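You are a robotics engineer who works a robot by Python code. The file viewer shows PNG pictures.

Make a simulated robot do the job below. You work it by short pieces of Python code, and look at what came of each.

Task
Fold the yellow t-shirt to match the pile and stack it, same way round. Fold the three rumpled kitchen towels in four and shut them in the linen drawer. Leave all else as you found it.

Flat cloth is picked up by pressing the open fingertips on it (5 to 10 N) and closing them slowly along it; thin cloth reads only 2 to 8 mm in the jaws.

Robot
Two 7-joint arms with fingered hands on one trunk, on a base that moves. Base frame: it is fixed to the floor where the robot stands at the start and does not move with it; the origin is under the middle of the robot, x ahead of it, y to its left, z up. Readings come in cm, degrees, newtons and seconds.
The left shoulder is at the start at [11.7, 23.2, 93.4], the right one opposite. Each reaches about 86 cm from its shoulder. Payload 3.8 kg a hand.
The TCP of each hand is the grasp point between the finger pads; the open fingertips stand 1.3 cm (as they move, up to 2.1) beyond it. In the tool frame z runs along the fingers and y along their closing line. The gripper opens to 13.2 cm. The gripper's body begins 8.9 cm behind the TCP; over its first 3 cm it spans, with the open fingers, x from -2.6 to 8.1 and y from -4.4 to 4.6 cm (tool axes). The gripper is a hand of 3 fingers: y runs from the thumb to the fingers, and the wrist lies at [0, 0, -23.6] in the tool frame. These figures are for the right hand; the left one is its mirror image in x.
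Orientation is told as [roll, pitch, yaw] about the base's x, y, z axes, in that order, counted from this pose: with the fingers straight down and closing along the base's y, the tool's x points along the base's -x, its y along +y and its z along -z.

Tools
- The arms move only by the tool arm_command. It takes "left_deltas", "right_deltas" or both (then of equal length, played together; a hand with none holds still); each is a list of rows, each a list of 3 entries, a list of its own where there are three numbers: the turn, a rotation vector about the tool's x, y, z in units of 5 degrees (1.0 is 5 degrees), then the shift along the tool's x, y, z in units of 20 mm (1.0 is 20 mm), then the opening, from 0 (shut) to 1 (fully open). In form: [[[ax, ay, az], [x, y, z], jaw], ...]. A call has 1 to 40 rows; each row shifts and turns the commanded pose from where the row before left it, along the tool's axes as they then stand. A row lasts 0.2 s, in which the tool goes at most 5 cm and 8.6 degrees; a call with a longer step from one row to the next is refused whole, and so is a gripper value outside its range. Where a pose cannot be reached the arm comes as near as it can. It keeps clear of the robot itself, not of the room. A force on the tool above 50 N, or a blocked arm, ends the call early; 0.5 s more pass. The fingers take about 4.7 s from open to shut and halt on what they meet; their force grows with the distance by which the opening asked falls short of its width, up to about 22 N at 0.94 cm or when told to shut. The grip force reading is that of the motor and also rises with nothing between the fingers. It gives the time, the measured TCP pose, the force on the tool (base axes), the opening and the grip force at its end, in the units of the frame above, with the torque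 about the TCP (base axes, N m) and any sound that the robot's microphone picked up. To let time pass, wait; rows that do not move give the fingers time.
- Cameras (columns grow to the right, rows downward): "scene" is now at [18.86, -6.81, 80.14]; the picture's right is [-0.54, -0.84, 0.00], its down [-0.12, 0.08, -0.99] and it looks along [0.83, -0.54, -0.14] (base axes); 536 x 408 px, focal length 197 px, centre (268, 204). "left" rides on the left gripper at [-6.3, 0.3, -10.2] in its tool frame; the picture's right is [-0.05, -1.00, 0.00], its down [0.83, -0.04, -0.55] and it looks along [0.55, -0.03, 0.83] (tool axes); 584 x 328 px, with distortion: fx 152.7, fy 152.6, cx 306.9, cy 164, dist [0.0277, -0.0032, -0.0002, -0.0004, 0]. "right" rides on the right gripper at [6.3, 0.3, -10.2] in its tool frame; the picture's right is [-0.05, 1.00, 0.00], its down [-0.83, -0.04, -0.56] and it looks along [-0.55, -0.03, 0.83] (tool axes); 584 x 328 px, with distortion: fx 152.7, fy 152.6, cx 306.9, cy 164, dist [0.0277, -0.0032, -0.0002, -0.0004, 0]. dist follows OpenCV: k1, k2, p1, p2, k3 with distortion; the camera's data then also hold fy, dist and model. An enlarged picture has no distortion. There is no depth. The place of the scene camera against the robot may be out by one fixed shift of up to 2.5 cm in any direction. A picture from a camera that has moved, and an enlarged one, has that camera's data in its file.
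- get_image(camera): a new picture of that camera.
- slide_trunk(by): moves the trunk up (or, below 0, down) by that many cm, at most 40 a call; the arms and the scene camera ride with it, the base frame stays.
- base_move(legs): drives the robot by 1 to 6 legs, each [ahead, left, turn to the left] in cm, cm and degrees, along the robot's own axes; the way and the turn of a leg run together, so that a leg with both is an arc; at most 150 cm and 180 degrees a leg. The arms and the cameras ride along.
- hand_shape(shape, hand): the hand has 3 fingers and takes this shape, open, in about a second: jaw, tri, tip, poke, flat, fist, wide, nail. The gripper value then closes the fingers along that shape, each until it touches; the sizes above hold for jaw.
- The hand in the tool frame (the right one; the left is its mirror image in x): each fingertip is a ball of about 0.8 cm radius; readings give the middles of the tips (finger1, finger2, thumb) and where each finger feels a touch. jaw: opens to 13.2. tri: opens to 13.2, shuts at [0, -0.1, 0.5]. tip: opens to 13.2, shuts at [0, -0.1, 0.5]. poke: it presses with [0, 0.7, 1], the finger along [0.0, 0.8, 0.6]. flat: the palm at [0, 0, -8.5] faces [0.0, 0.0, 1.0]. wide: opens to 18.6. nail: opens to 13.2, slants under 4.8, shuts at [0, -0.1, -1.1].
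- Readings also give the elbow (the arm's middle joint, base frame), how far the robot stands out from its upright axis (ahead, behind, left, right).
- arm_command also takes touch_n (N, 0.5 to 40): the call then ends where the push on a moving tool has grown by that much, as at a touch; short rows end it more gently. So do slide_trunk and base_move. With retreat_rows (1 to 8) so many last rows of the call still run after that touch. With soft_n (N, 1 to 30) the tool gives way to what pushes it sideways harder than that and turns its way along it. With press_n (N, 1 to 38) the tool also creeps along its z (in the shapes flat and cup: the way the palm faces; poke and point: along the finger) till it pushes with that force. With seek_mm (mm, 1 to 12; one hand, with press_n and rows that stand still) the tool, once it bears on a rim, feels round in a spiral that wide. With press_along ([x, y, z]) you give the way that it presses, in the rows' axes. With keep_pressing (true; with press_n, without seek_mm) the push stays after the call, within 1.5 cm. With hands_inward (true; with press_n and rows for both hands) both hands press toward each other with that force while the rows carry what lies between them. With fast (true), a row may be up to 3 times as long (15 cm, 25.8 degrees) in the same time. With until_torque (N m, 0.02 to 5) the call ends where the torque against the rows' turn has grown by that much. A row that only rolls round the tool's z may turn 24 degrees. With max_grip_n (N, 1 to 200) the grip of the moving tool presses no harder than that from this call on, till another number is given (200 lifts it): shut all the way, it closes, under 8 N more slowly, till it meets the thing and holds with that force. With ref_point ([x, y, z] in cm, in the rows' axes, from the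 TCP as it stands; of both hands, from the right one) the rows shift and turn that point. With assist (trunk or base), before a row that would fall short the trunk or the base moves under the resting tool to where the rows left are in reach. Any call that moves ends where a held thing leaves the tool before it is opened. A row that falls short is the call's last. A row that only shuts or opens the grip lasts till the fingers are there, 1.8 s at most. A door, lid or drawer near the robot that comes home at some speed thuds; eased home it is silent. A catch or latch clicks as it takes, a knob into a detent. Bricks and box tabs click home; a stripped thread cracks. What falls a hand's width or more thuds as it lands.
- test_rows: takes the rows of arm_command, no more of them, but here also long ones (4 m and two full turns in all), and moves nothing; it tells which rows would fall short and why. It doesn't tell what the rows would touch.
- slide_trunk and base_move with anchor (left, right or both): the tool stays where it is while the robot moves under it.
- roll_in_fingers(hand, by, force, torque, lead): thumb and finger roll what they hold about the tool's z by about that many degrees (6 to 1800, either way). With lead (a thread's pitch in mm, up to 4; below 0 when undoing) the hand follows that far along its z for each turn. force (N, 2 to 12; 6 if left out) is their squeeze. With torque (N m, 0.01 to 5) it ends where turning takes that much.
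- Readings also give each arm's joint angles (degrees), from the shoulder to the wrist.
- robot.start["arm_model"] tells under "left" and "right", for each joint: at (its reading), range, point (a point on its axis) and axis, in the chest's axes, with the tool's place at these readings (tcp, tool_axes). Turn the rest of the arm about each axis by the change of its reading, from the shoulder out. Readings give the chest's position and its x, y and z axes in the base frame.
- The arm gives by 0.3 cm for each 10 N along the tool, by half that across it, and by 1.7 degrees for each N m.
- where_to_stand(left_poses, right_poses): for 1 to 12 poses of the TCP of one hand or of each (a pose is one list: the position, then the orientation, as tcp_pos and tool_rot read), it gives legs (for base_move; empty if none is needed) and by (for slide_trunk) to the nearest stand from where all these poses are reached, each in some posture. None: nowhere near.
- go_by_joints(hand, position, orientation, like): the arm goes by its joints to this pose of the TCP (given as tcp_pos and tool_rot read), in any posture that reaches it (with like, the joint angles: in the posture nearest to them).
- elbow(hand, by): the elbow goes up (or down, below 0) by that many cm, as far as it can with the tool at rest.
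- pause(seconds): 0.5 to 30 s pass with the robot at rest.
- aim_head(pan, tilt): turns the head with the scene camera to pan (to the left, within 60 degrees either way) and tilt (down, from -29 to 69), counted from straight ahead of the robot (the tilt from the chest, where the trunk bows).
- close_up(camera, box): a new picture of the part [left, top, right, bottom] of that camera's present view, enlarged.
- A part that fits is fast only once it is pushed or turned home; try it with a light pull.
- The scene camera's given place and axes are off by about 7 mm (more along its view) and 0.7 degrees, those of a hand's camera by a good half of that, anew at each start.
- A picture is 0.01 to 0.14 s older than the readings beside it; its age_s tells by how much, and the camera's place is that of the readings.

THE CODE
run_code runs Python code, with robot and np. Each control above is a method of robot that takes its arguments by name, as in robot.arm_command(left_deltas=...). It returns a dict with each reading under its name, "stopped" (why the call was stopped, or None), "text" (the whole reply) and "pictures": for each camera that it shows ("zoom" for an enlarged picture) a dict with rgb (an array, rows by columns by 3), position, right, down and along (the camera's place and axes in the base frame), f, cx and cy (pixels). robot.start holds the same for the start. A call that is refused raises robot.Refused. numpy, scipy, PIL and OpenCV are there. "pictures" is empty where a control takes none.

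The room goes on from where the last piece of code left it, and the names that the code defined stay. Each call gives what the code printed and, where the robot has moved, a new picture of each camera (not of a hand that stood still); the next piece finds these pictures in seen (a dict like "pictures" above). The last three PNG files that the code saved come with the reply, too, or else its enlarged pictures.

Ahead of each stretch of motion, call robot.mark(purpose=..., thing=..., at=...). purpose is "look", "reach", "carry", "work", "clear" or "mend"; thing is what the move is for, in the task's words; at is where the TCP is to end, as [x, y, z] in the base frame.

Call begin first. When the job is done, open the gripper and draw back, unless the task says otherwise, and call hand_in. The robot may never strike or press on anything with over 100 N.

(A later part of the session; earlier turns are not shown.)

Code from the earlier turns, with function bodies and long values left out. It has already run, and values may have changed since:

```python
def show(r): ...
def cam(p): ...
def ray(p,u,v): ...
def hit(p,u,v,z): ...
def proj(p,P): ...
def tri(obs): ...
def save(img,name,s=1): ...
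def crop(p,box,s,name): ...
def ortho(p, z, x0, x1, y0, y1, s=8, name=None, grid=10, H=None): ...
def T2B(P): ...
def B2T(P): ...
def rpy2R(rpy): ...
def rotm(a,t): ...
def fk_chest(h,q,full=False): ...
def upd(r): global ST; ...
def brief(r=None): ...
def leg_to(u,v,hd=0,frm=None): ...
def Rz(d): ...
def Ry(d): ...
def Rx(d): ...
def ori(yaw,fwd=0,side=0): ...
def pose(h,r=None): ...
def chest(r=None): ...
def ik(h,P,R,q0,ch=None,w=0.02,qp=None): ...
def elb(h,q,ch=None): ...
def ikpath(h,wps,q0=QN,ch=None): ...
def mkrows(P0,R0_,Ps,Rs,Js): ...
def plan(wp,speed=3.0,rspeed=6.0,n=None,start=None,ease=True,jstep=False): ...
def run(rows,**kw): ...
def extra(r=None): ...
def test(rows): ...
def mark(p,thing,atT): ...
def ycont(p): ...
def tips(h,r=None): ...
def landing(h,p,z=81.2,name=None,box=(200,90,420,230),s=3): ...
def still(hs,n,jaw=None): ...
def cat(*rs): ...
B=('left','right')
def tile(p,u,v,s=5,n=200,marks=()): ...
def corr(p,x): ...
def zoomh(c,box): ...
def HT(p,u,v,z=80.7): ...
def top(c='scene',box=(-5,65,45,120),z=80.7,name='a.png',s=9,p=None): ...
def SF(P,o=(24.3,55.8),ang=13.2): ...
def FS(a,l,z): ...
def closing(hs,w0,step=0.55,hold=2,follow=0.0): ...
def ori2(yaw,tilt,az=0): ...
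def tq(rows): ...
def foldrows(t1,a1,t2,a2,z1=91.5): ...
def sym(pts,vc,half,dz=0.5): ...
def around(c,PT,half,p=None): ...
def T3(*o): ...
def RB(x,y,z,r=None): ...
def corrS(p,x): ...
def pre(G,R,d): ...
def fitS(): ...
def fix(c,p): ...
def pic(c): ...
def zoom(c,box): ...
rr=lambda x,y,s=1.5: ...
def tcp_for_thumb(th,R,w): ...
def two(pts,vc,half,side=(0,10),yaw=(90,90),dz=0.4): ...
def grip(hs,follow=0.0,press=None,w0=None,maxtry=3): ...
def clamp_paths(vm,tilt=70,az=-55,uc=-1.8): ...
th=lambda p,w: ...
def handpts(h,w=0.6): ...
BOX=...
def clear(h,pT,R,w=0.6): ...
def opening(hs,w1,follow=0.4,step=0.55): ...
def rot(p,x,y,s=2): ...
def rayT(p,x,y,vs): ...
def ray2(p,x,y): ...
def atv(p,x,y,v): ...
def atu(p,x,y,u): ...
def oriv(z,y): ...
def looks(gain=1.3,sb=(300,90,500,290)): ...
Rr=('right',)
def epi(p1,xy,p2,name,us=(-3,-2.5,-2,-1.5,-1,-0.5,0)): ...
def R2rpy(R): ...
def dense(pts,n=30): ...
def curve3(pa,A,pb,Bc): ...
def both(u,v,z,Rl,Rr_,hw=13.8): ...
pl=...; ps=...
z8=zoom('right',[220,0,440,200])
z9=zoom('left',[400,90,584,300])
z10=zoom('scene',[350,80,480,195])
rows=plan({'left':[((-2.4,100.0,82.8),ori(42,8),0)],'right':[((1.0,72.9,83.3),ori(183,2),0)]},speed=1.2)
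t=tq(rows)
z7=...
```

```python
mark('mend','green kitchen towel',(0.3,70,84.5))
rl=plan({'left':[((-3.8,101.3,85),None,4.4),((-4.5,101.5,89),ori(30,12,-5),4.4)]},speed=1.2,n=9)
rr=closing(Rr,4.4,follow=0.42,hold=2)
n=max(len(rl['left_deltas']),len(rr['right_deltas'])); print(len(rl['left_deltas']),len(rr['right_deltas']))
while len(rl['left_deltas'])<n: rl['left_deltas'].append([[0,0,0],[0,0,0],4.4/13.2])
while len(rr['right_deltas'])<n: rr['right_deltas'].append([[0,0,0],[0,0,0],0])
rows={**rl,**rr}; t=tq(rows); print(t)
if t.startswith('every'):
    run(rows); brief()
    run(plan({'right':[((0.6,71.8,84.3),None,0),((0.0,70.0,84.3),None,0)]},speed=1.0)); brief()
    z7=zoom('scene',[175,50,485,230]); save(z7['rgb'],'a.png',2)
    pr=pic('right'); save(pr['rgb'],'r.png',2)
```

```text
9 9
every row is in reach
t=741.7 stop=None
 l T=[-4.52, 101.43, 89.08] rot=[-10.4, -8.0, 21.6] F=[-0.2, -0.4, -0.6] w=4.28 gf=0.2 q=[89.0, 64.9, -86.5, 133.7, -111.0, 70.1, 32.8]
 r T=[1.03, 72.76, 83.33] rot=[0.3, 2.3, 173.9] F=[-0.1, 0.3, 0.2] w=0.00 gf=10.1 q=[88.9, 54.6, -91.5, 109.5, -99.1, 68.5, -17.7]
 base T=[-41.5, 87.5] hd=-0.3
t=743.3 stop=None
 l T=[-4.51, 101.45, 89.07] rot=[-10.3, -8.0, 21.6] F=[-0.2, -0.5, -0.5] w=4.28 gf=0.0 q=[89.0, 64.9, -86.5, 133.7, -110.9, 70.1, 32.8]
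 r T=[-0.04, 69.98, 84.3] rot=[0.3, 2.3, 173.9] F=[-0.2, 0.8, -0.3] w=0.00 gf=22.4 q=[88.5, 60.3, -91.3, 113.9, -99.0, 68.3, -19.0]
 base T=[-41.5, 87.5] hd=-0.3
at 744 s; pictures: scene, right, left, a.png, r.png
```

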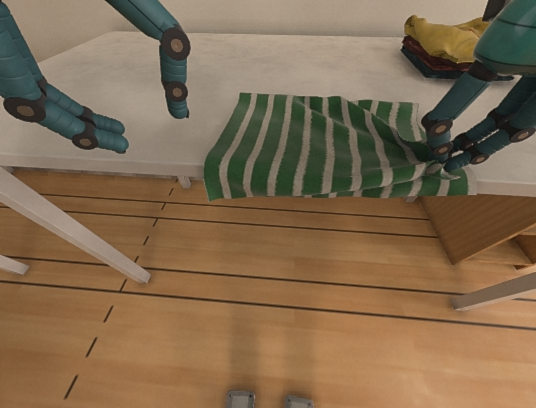

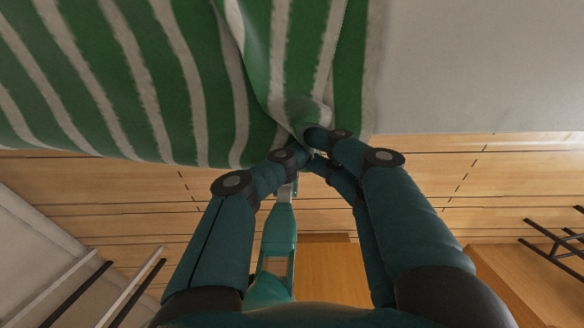

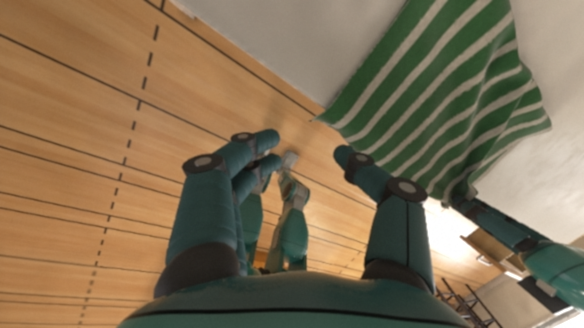

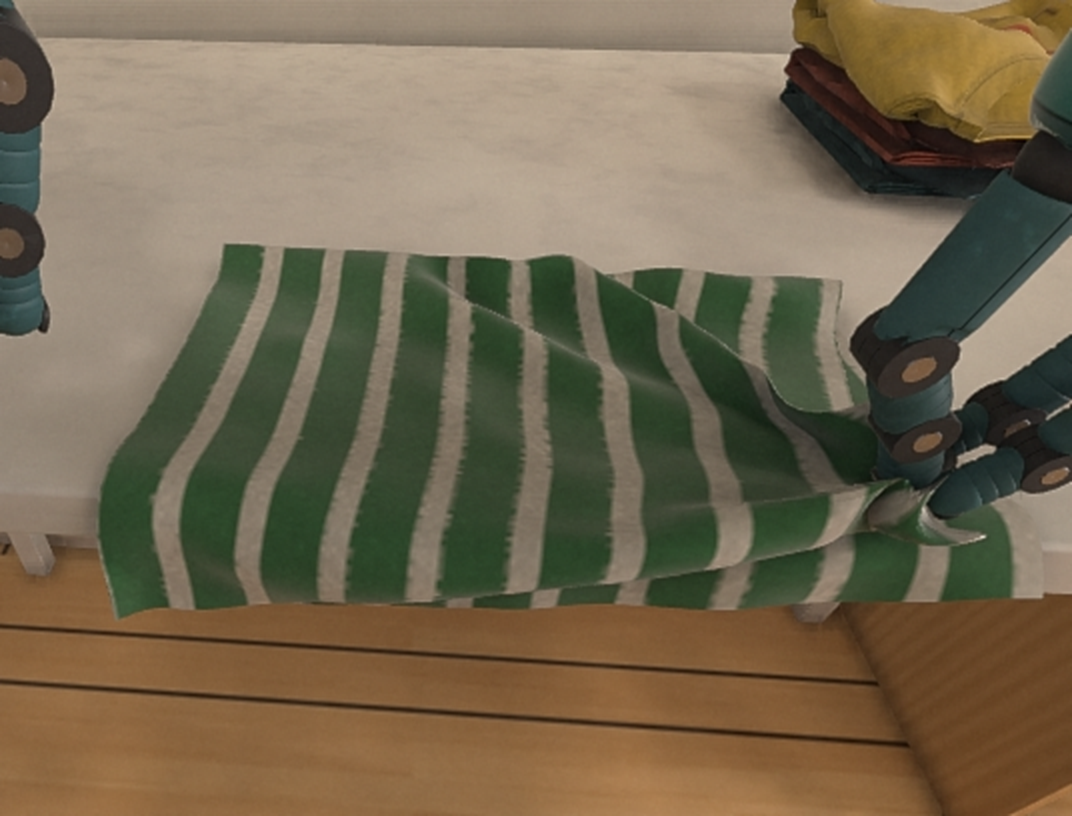

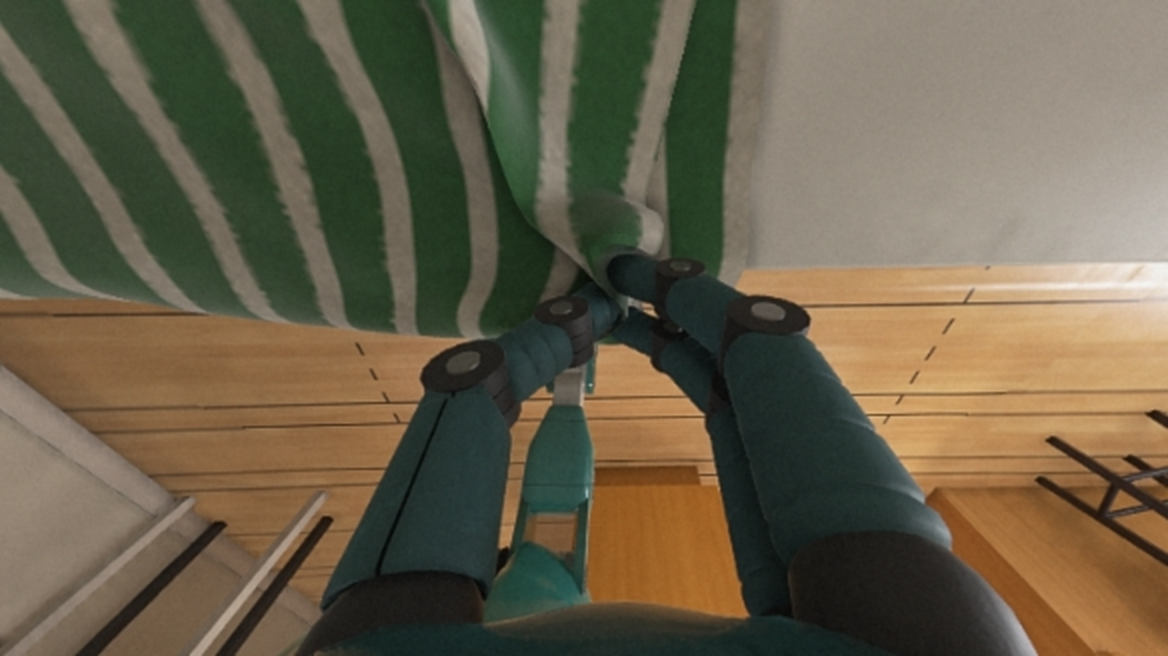

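```python
mark('clear','green kitchen towel',(1,68.5,88))
run(opening(Rr,4.6,follow=-0.3))
mark('reach','green kitchen towel',(14.5,81,89))
rows=plan({'right':[((0.3,68.3,87.5),None,4.6),((6,72,91),ori(181,3),4.6),((14,80.5,89.5),ori(180,4),4.6)]},speed=2.8)
t=tq(rows); print(t)
if t.startswith('every'):
    run(rows); brief()
    z7=zoom('scene',[175,50,505,230]); save(z7['rgb'],'a.png',2)
    pr=pic('right'); save(pr['rgb'],'r.png',2); pl=pic('left')
    ortho(pl,81.3,-8,32,56,106,s=16,name='o2.png',H=T2B,grid=5)
```

```text
every row is in reach
t=748.2 stop=None
 l T=[-4.5, 101.45, 89.08] rot=[-10.3, -8.0, 21.6] F=[-0.2, -0.3, -0.5] w=4.28 gf=0.1 q=[89.0, 64.8, -86.6, 133.6, -111.0, 70.1, 32.8]
 r T=[13.98, 80.6, 89.48] rot=[0.1, 3.6, 171.0] F=[-0.4, 0.4, -0.5] w=4.61 gf=0.2 q=[97.0, 35.6, -86.1, 73.2, -87.6, 75.9, -32.7]
 base T=[-41.5, 87.5] hd=-0.3
at 748 s; pictures: scene, right, a.png, r.png, o2.png
```

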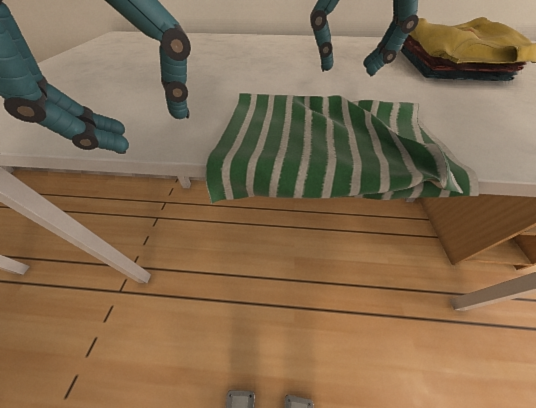

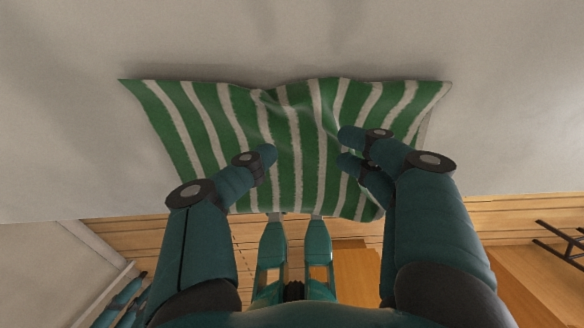

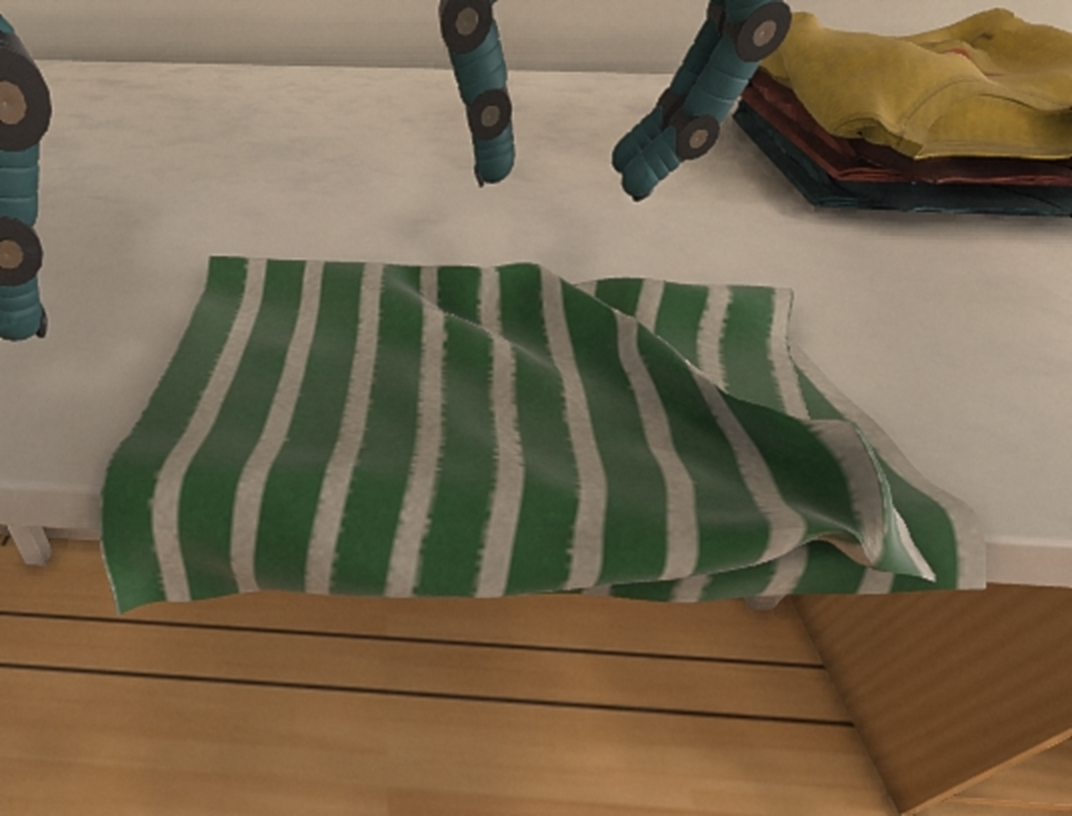

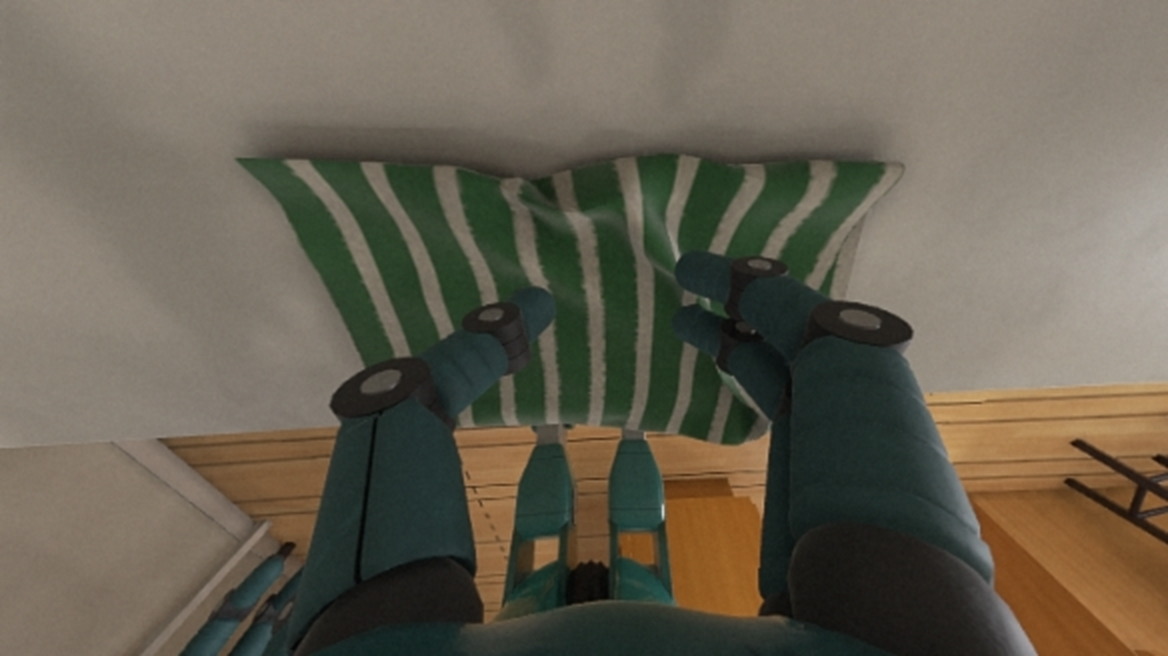

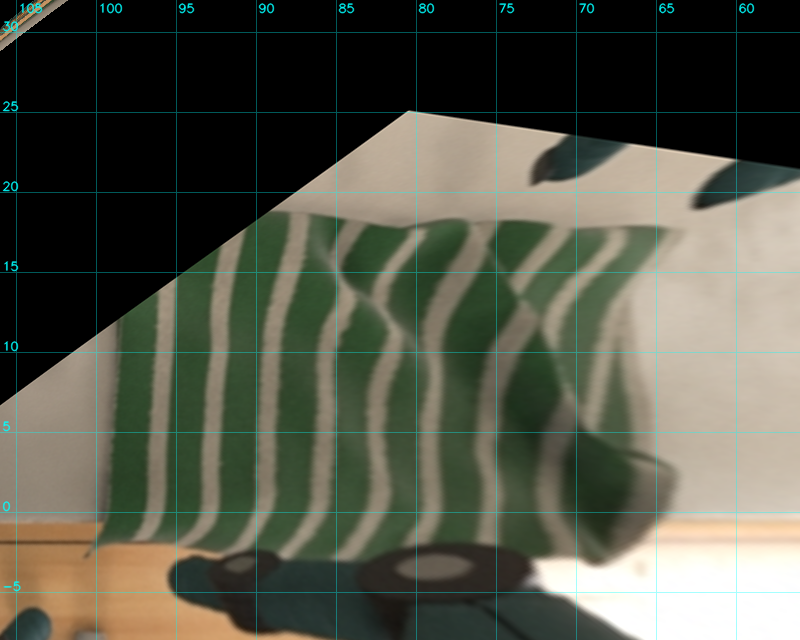

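```python
for n,a,b in [('L',(237,158),(210,256)),('s7',(445,167),(373,264)),('s6',(512,179),(430,268)),('s5',(562,171),(490,268)),('s4',(626,158),(550,268)),('R',(900,166),(790,290))]:
    print(n,T3((pr,a[0]/2,a[1]/2),(z7,b[0]/2,b[1]/2)), HT(pr,a[0]/2,a[1]/2,81.6).round(1))
z11=zoom('scene',[260,150,400,215]); save(z11['rgb'],'a.png',2)
z12=zoom('left',[290,90,530,250]); save(z12['rgb'],'b.png',2)
for n,p in [('s5 low',(490,597)),('s4 low',(583,588)),('s6 low',(400,596))]:
    print(n,[np.round(atu(z7,p[0]/2,p[1]/2,u_),1) for u_ in (-1.5,-2.5,-3.5)])
```

```text
L (array([19.1, 98.1, 81.6]), [0.14, 0.14]) [19.1 98.3 81.6]
s7 (array([18.4, 88.4, 81.8]), [0.1, 0.1]) [18.4 88.6 81.6]
s6 (array([17.8, 85.2, 81.9]), [0.11, 0.11]) [17.8 85.4 81.6]
s5 (array([17.9, 82.3, 82.1]), [0.52, 0.52]) [18.  82.8 81.6]
s4 (array([18.2, 79. , 82. ]), [0.65, 0.65]) [18.4 79.6 81.6]
R (array([17.1, 65.9, 81.6]), [0.33, 0.33]) [17.2 66.2 81.6]
s5 low [array([-1.5, 82.1, 76.1]), array([-2.5, 82.4, 77.3]), array([-3.5, 82.8, 78.4])]
s4 low [array([-1.5, 78.3, 77.1]), array([-2.5, 78.8, 78.2]), array([-3.5, 79.4, 79.4])]
s6 low [array([-1.5, 86.1, 75.7]), array([-2.5, 86.2, 76.9]), array([-3.5, 86.3, 78.1])]
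at 748 s; pictures: a.png, b.png
```

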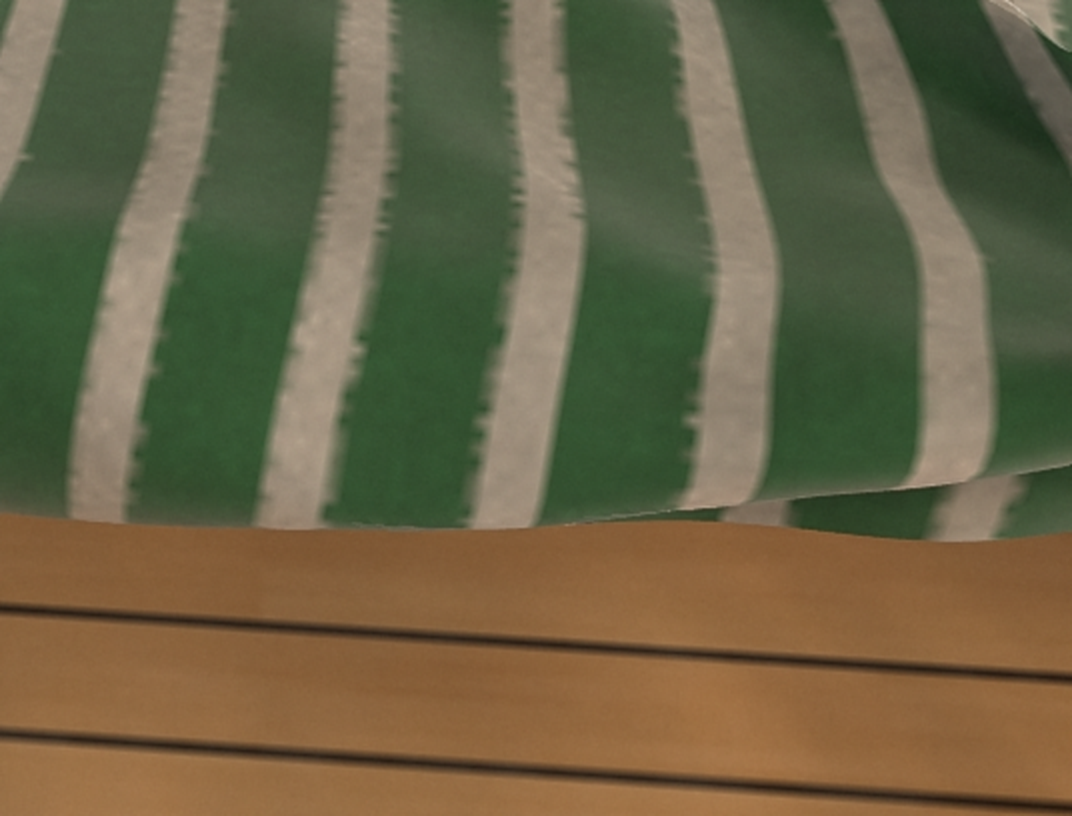

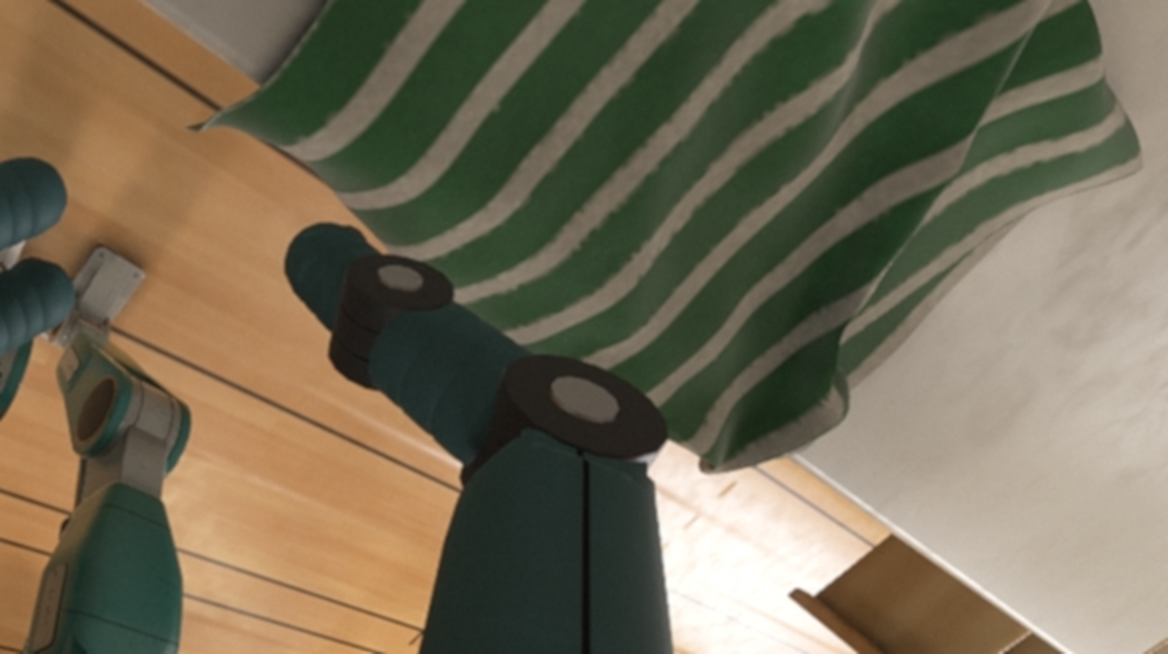

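```python
vm=82.0
Rin=ori2(-57,82,-44)
pin=tcp_for_thumb((-7.0,vm+0.3,76.6),Rin,7.5); print(np.round(pin,1))
mark('reach','green kitchen towel',(16.2,vm,82.2))
WL=[((-4.5,vm+19,90),ori(80,18,-15),5.5),((-4.5,vm+17,89.5),ori2(200,32,-75),6.5),((-5.5,vm+10,87.5),ori2(238,62,-78),7.5),((-8,vm+4.5,84),ori2(268,72,-64),7.5),(pin,Rin,7.5)]
WR=[((15.4,81.5,88),ori(180,4),4.6),((16,81.9,86.5),None,4.6),((16.2,vm,85.6),None,4.6),((16.2,vm,85.1),None,4.6),((16.2,vm,84.8),None,4.6)]
rows=plan({'left':WL,'right':WR},speed=3,rspeed=7.5)
print(len(rows['left_deltas'])); t=tq(rows); print(t)
for p,R,w in WL: print(np.round(p,1),clear('left',p,R,w))
```

```text
[-5.2 84.  80.5]
34
every row is in reach
[ -4.5 101.   90. ] {}
[-4.5 99.  89.5] {}
[-5.5 92.  87.5] {}
[-8.  86.5 84. ] {}
[-5.2 84.  80.5] {}
at 748 s; pictures: scene
```

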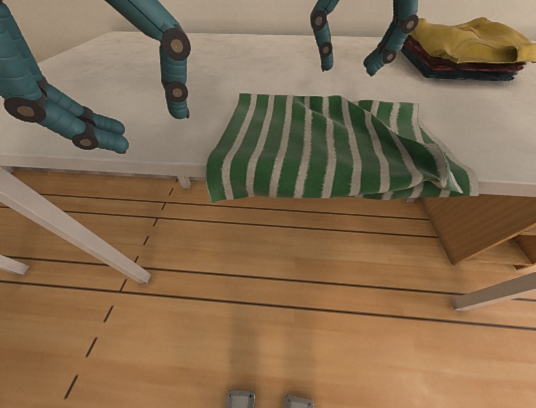

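```python
print(BOX)
def hemclear(p,R,w):
    H=handpts('left',w); C=np.array([B2T(T2B(p)+R@x[:3]) for x in H])
    lo=np.array([-3.6,64,75.5]); hi=np.array([20,100,82])
    return round(float((np.linalg.norm(np.maximum(np.maximum(lo-C,C-hi),0),axis=1)-H[:,3]).min()),1)
cl=[hemclear(p,R,w) for p,R,w in WL]; print(cl)
if min(cl)>0.4:
    run(rows); brief()
    run(plan({'right':[((16.2,vm,82.8),None,None)]},speed=1.5),touch_n=8)
    run(still(Rr,6),press_n=7); brief()
    z8=zoom('right',[200,60,420,200]); save(z8['rgb'],'a.png',2)
    grip(Rr,press=7)
    z8=zoom('right',[200,60,420,200]); save(z8['rgb'],'b.png',2)
    z7=zoom('scene',[175,50,505,230]); save(z7['rgb'],'c.png',2)
```

```text
{'front': ((-12.4, -9.4), (-33.7, -2.4), (60, 77.5)), 'lwall': ((-10, 30), (-5.5, -4.2), (60, 75)), 'rwall': ((-10, 30), (-31.2, -29.6), (60, 75)), 'floor': ((-10, 30), (-31, -4), (55, 62.8)), 'cab': ((21.3, 70), (-33.5, -0.4), (77.5, 80.5)), 'table': ((0, 69), (0.5, 170), (77.3, 80.3))}
[6.7, 5.6, 0.7, 3.9, 0.7]
t=755.3 stop=None
 l T=[-5.26, 84.07, 80.46] rot=[80.3, -32.8, -138.5] F=[-0.1, -0.3, -0.4] w=7.49 gf=0.1 q=[-9.7, 5.6, -28.0, 111.6, -120.8, 21.3, 149.2]
 r T=[16.25, 81.96, 84.81] rot=[-0.1, 4.2, 170.9] F=[-0.5, 0.0, -0.1] w=4.61 gf=0.2 q=[93.3, 28.0, -87.2, 61.0, -89.2, 72.3, -37.7]
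 base T=[-41.5, 87.5] hd=-0.3
t=758.1 stop=None
 l T=[-5.36, 84.05, 80.43] rot=[80.3, -32.8, -138.5] F=[-0.1, -0.3, -0.3] w=7.49 gf=0.0 q=[-9.8, 5.6, -28.0, 111.5, -120.8, 21.3, 149.2]
 r T=[16.28, 82.04, 82.15] rot=[0.1, 4.2, 170.8] F=[-0.9, 0.3, 8.0] w=4.68 gf=0.1 q=[91.1, 25.9, -88.0, 58.0, -90.3, 70.3, -38.6]
 base T=[-41.5, 87.5] hd=-0.3
t=762.2 stop=None
 l T=[-5.34, 84.05, 80.46] rot=[80.3, -32.7, -138.5] F=[-0.3, -0.3, -0.3] w=7.49 gf=0.0 q=[-9.8, 5.6, -28.0, 111.6, -120.9, 21.4, 149.2]
 r T=[16.33, 81.95, 81.97] rot=[0.0, 4.1, 170.8] F=[-1.9, -1.0, 6.6] w=1.12 gf=21.9 q=[91.0, 25.8, -88.0, 57.8, -90.3, 70.2, -38.9]
 base T=[-41.5, 87.5] hd=-0.3
at 762 s; pictures: scene, right, left, a.png, b.png, c.png
```

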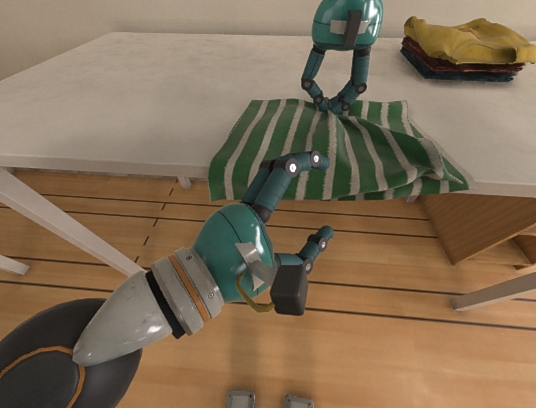

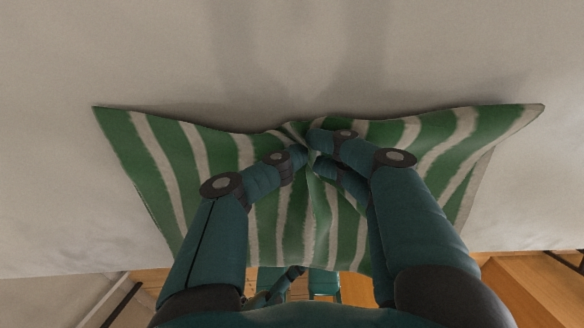

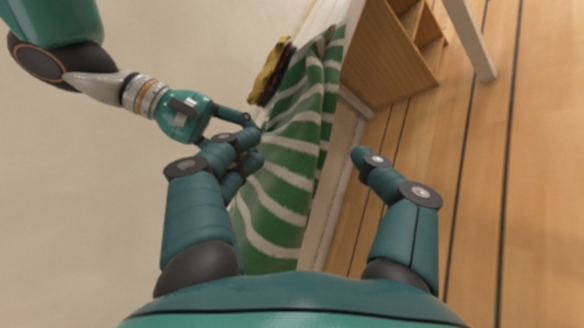

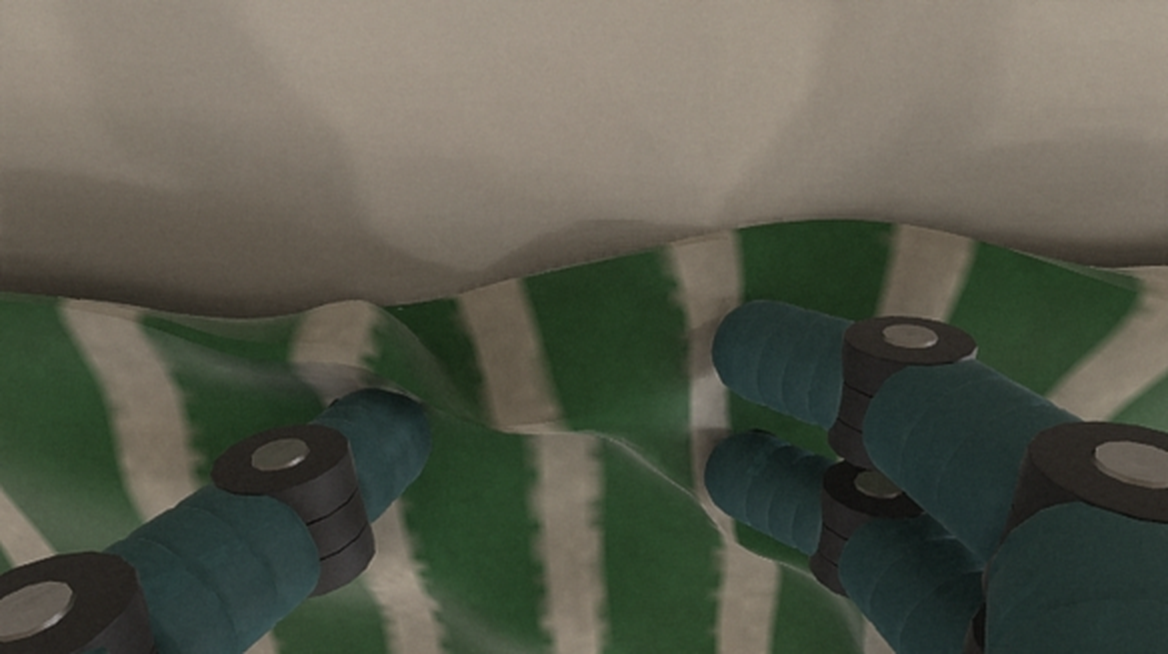

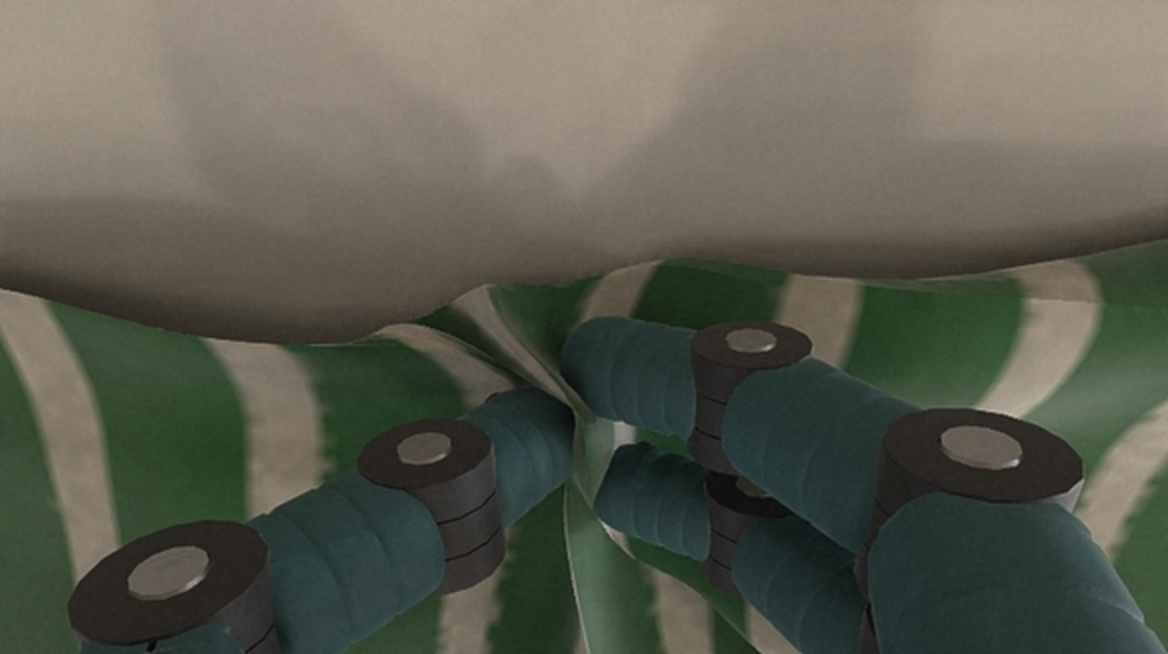

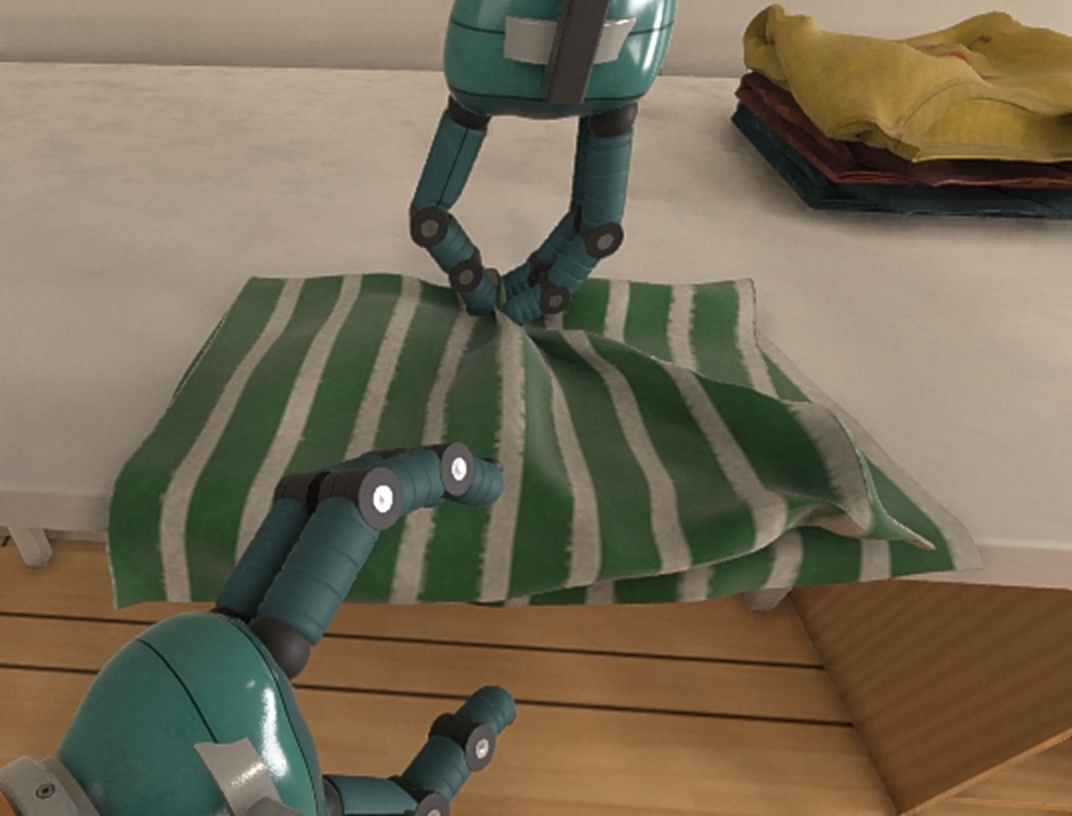

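```python
mark('work','green kitchen towel',(18.0,vm,83))
run(plan({'right':[((18.0,vm,83.0),None,0)]},speed=1.0)); brief()
z9=zoom('left',[250,50,420,260]); save(z9['rgb'],'a.png',2)
z11=zoom('scene',[260,140,400,245]); save(z11['rgb'],'b.png',2)
```

```text
t=764.1 stop=None
 l T=[-5.29, 84.05, 80.52] rot=[80.3, -32.7, -138.5] F=[-0.1, -0.3, -0.3] w=7.49 gf=0.1 q=[-9.8, 5.6, -28.0, 111.7, -120.9, 21.4, 149.2]
 r T=[17.95, 82.08, 82.68] rot=[-0.1, 4.2, 170.8] F=[-0.4, 0.5, -0.2] w=0.61 gf=22.2 q=[91.6, 23.4, -87.0, 51.3, -89.0, 71.1, -43.1]
 base T=[-41.5, 87.5] hd=-0.3
at 764 s; pictures: scene, right, a.png, b.png
```

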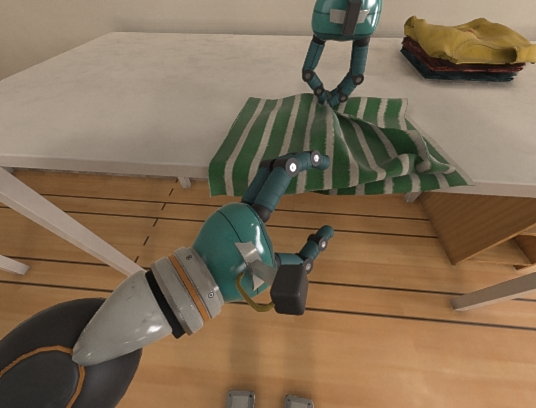

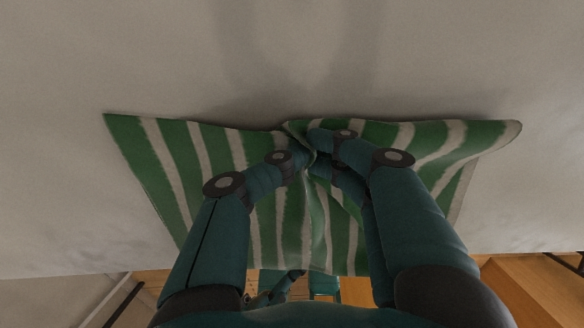

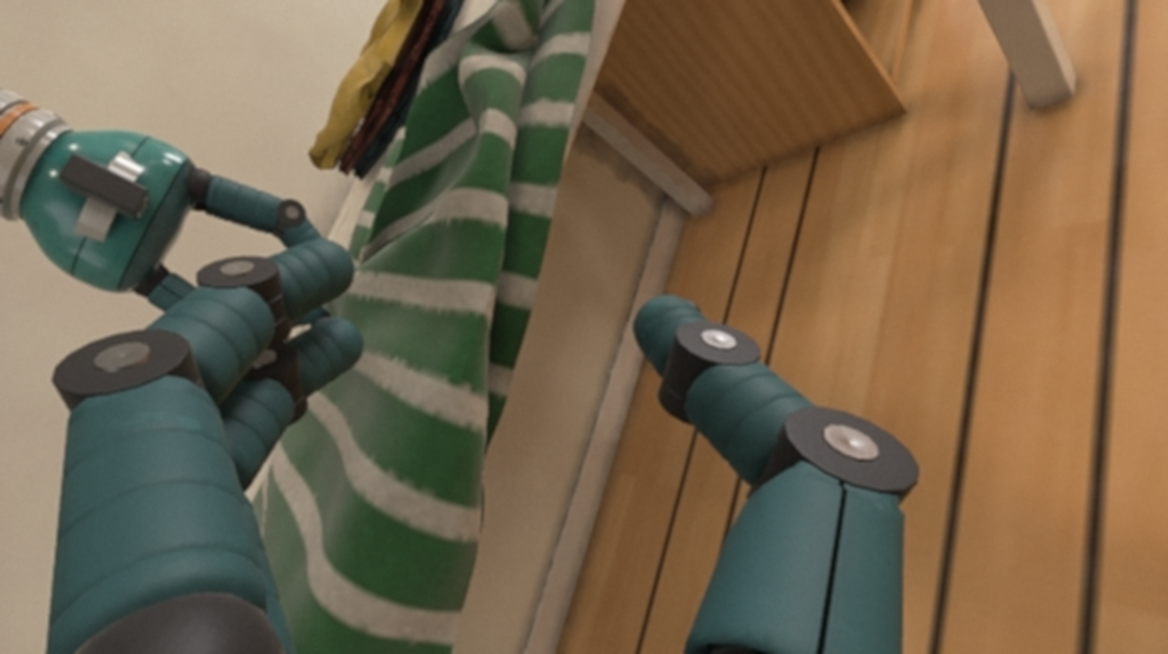

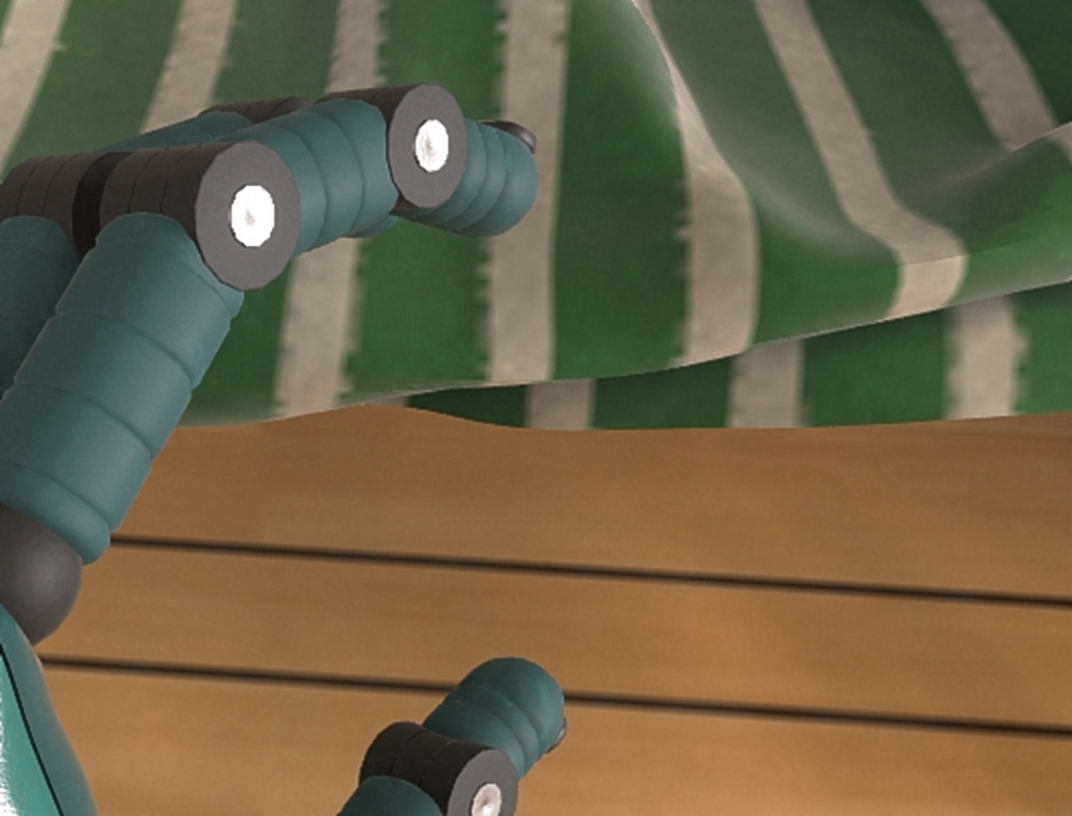

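```python
for n,a,b in [('top s6',(478,524),(310,410)),('top s5',(487,410),(520,382)),('top s4',(492,300),(715,357)),('bot s5',(511,382),(560,430)),('bot s4',(533,292),(768,428)),('bot s3',(553,202),(980,416)),('thumb',(668,330),(510,712))]:
    print(n,T3((z9,a[0]/2,a[1]/2),(z11,b[0]/2,b[1]/2)))
print([B2T(x).round(1) for x in tips('left')])
z8=zoom('right',[230,85,400,205]); save(z8['rgb'],'b.png',2)
z7=zoom('scene',[270,65,390,156]); save(z7['rgb'],'c.png',2)
```

```text
top s6 (array([-6. , 87.7, 80.6]), [1.57, 1.57])
top s5 (array([-4.4, 84.7, 80.3]), [1.75, 1.75])
top s4 (array([-2.2, 81. , 79.8]), [1.53, 1.53])
bot s5 (array([-4.3, 83.8, 79.6]), [1.57, 1.57])
bot s4 (array([-2.6, 80. , 78.7]), [1.69, 1.69])
bot s3 (array([-0.7, 75.3, 77.8]), [1.55, 1.55])
thumb (array([-7.8, 82.8, 77.2]), [0.1, 0.1])
[array([-3.4, 84.2, 84.8]), array([-2.2, 85.8, 83.5]), array([-7.1, 82.4, 76.6])]
at 764 s; pictures: b.png, c.png
```

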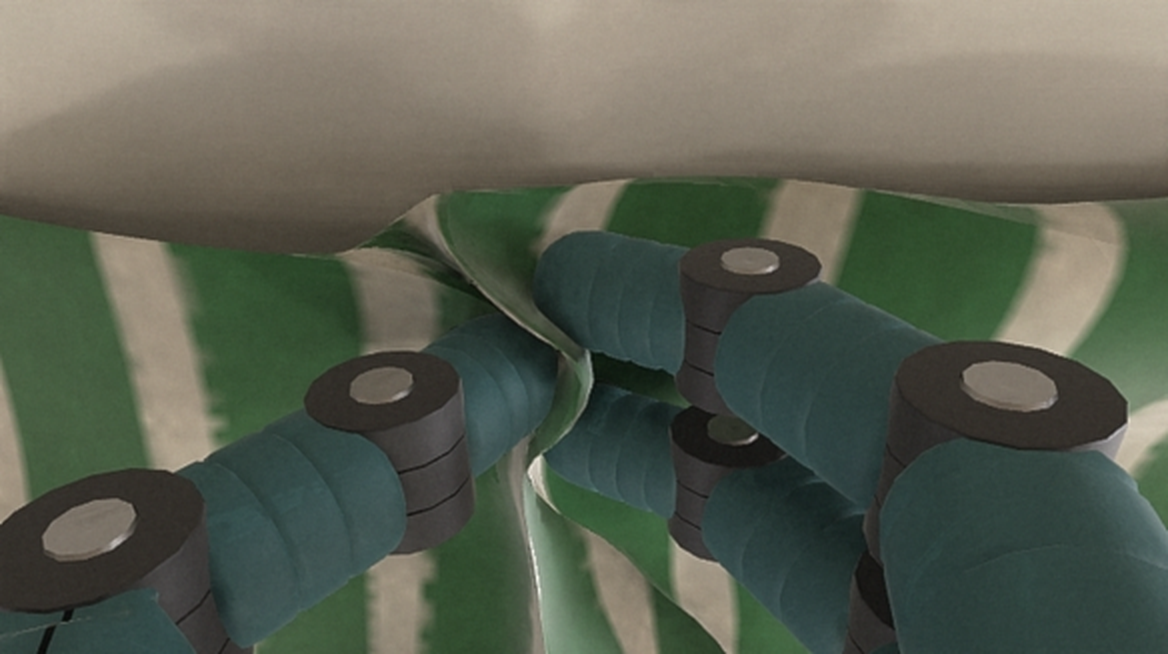

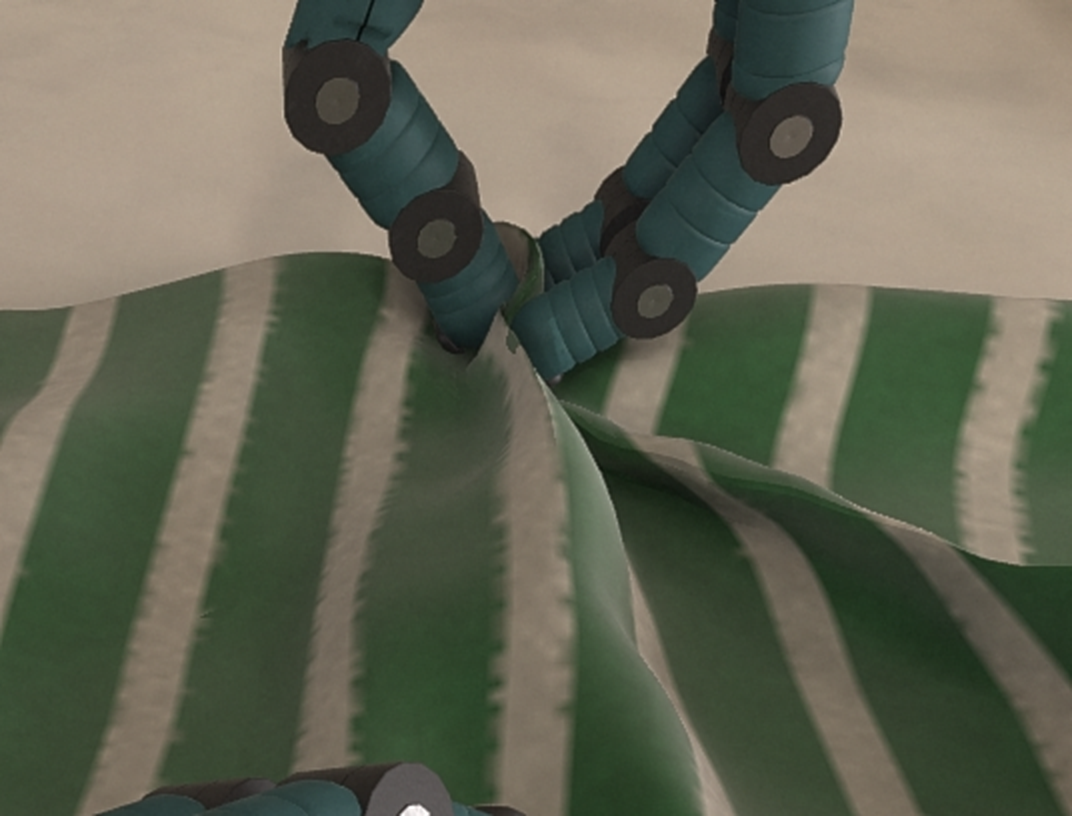

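```python
for n,a,b in [('top s6',(487,410),(310,410)),('top s5',(492,300),(520,382)),('top s4',(505,210),(715,357)),('bot s5',(533,292),(560,430)),('bot s4',(553,202),(768,428)),('bot s3',(574,113),(980,416))]:
    print(n,T3((z9,a[0]/2,a[1]/2),(z11,b[0]/2,b[1]/2)))
for th in [(-4,82.3,76.6),(-1.2,82.3,76.6),(-1.2,82.3,79),(-1.2,82.3,81.3),(0,82.3,81.8)]:
    for w in (7.5,6):
        p=tcp_for_thumb(th,Rin,w); print(th,w,np.round(p,1),clear('left',p,Rin,w))
```

```text
top s6 (array([-3. , 86.1, 78.7]), [0.01, 0.01])
top s5 (array([-3.2, 82.8, 80. ]), [0.07, 0.07])
top s4 (array([-2.9, 79.8, 80.6]), [0.08, 0.08])
bot s5 (array([-2.9, 81.8, 78.6]), [0.06, 0.06])
bot s4 (array([-2.9, 78.5, 79.1]), [0.13, 0.13])
bot s3 (array([-2.8, 75.1, 79.5]), [0.04, 0.04])
(-4, 82.3, 76.6) 7.5 [-2.2 84.  80.5] {'table': 2.4}
(-4, 82.3, 76.6) 6 [-2.5 83.8 79.9] {'table': 1.1}
(-1.2, 82.3, 76.6) 7.5 [ 0.6 84.  80.5] {'table': 0.5}
(-1.2, 82.3, 76.6) 6 [ 0.3 83.8 79.9] {'table': 0.5}
(-1.2, 82.3, 79) 7.5 [ 0.6 84.  82.9] {'table': 0.3}
(-1.2, 82.3, 79) 6 [ 0.3 83.8 82.3] {'table': 0.3}
(-1.2, 82.3, 81.3) 7.5 [ 0.6 84.  85.2] {'table': 0.7}
(-1.2, 82.3, 81.3) 6 [ 0.3 83.8 84.6] {'table': 0.7}
(0, 82.3, 81.8) 7.5 [ 1.8 84.  85.7] {'table': 0.7}
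(0, 82.3, 81.8) 6 [ 1.5 83.8 85.1] {'table': 0.7}
at 764 s; pictures: none, as the robot has not moved
```

```python
TH_=[((-4,82.0,76.7),7.5),((-1.4,81.8,76.8),7.5),((-1.35,81.8,79),6.2),((-1.2,81.8,81.2),4.4)]
WL=[(tcp_for_thumb(th,Rin,w),Rin,w) for th,w in TH_]
mark('reach','green kitchen towel',WL[-1][0])
rows=plan({'left':WL},speed=1.0)
t=tq(rows); print(t,len(rows['left_deltas']))
if t.startswith('every'):
    run(rows,touch_n=8); brief()
    print([B2T(x).round(1) for x in tips('left')])
    z9=zoom('left',[240,70,420,240]); save(z9['rgb'],'a.png',2)
    z11=zoom('scene',[250,110,400,224]); save(z11['rgb'],'b.png',2)
```

```text
every row is in reach 11
t=768.3 stop=None
 l T=[-0.11, 83.03, 83.77] rot=[80.3, -32.7, -137.5] F=[0.0, -0.4, -0.8] w=4.36 gf=0.1 q=[-4.1, -3.7, -21.4, 111.4, -131.4, 31.0, 156.4]
 r T=[17.95, 82.08, 82.64] rot=[-0.1, 4.2, 170.8] F=[-0.6, 0.3, -0.1] w=0.61 gf=21.7 q=[91.8, 23.7, -87.0, 51.8, -89.1, 71.1, -42.9]
 base T=[-41.5, 87.5] hd=-0.3
[array([ 0.9, 82.8, 86.9]), array([ 2.3, 84.4, 85.6]), array([-1.2, 81.8, 81.2])]
at 769 s; pictures: scene, left, a.png, b.png
```

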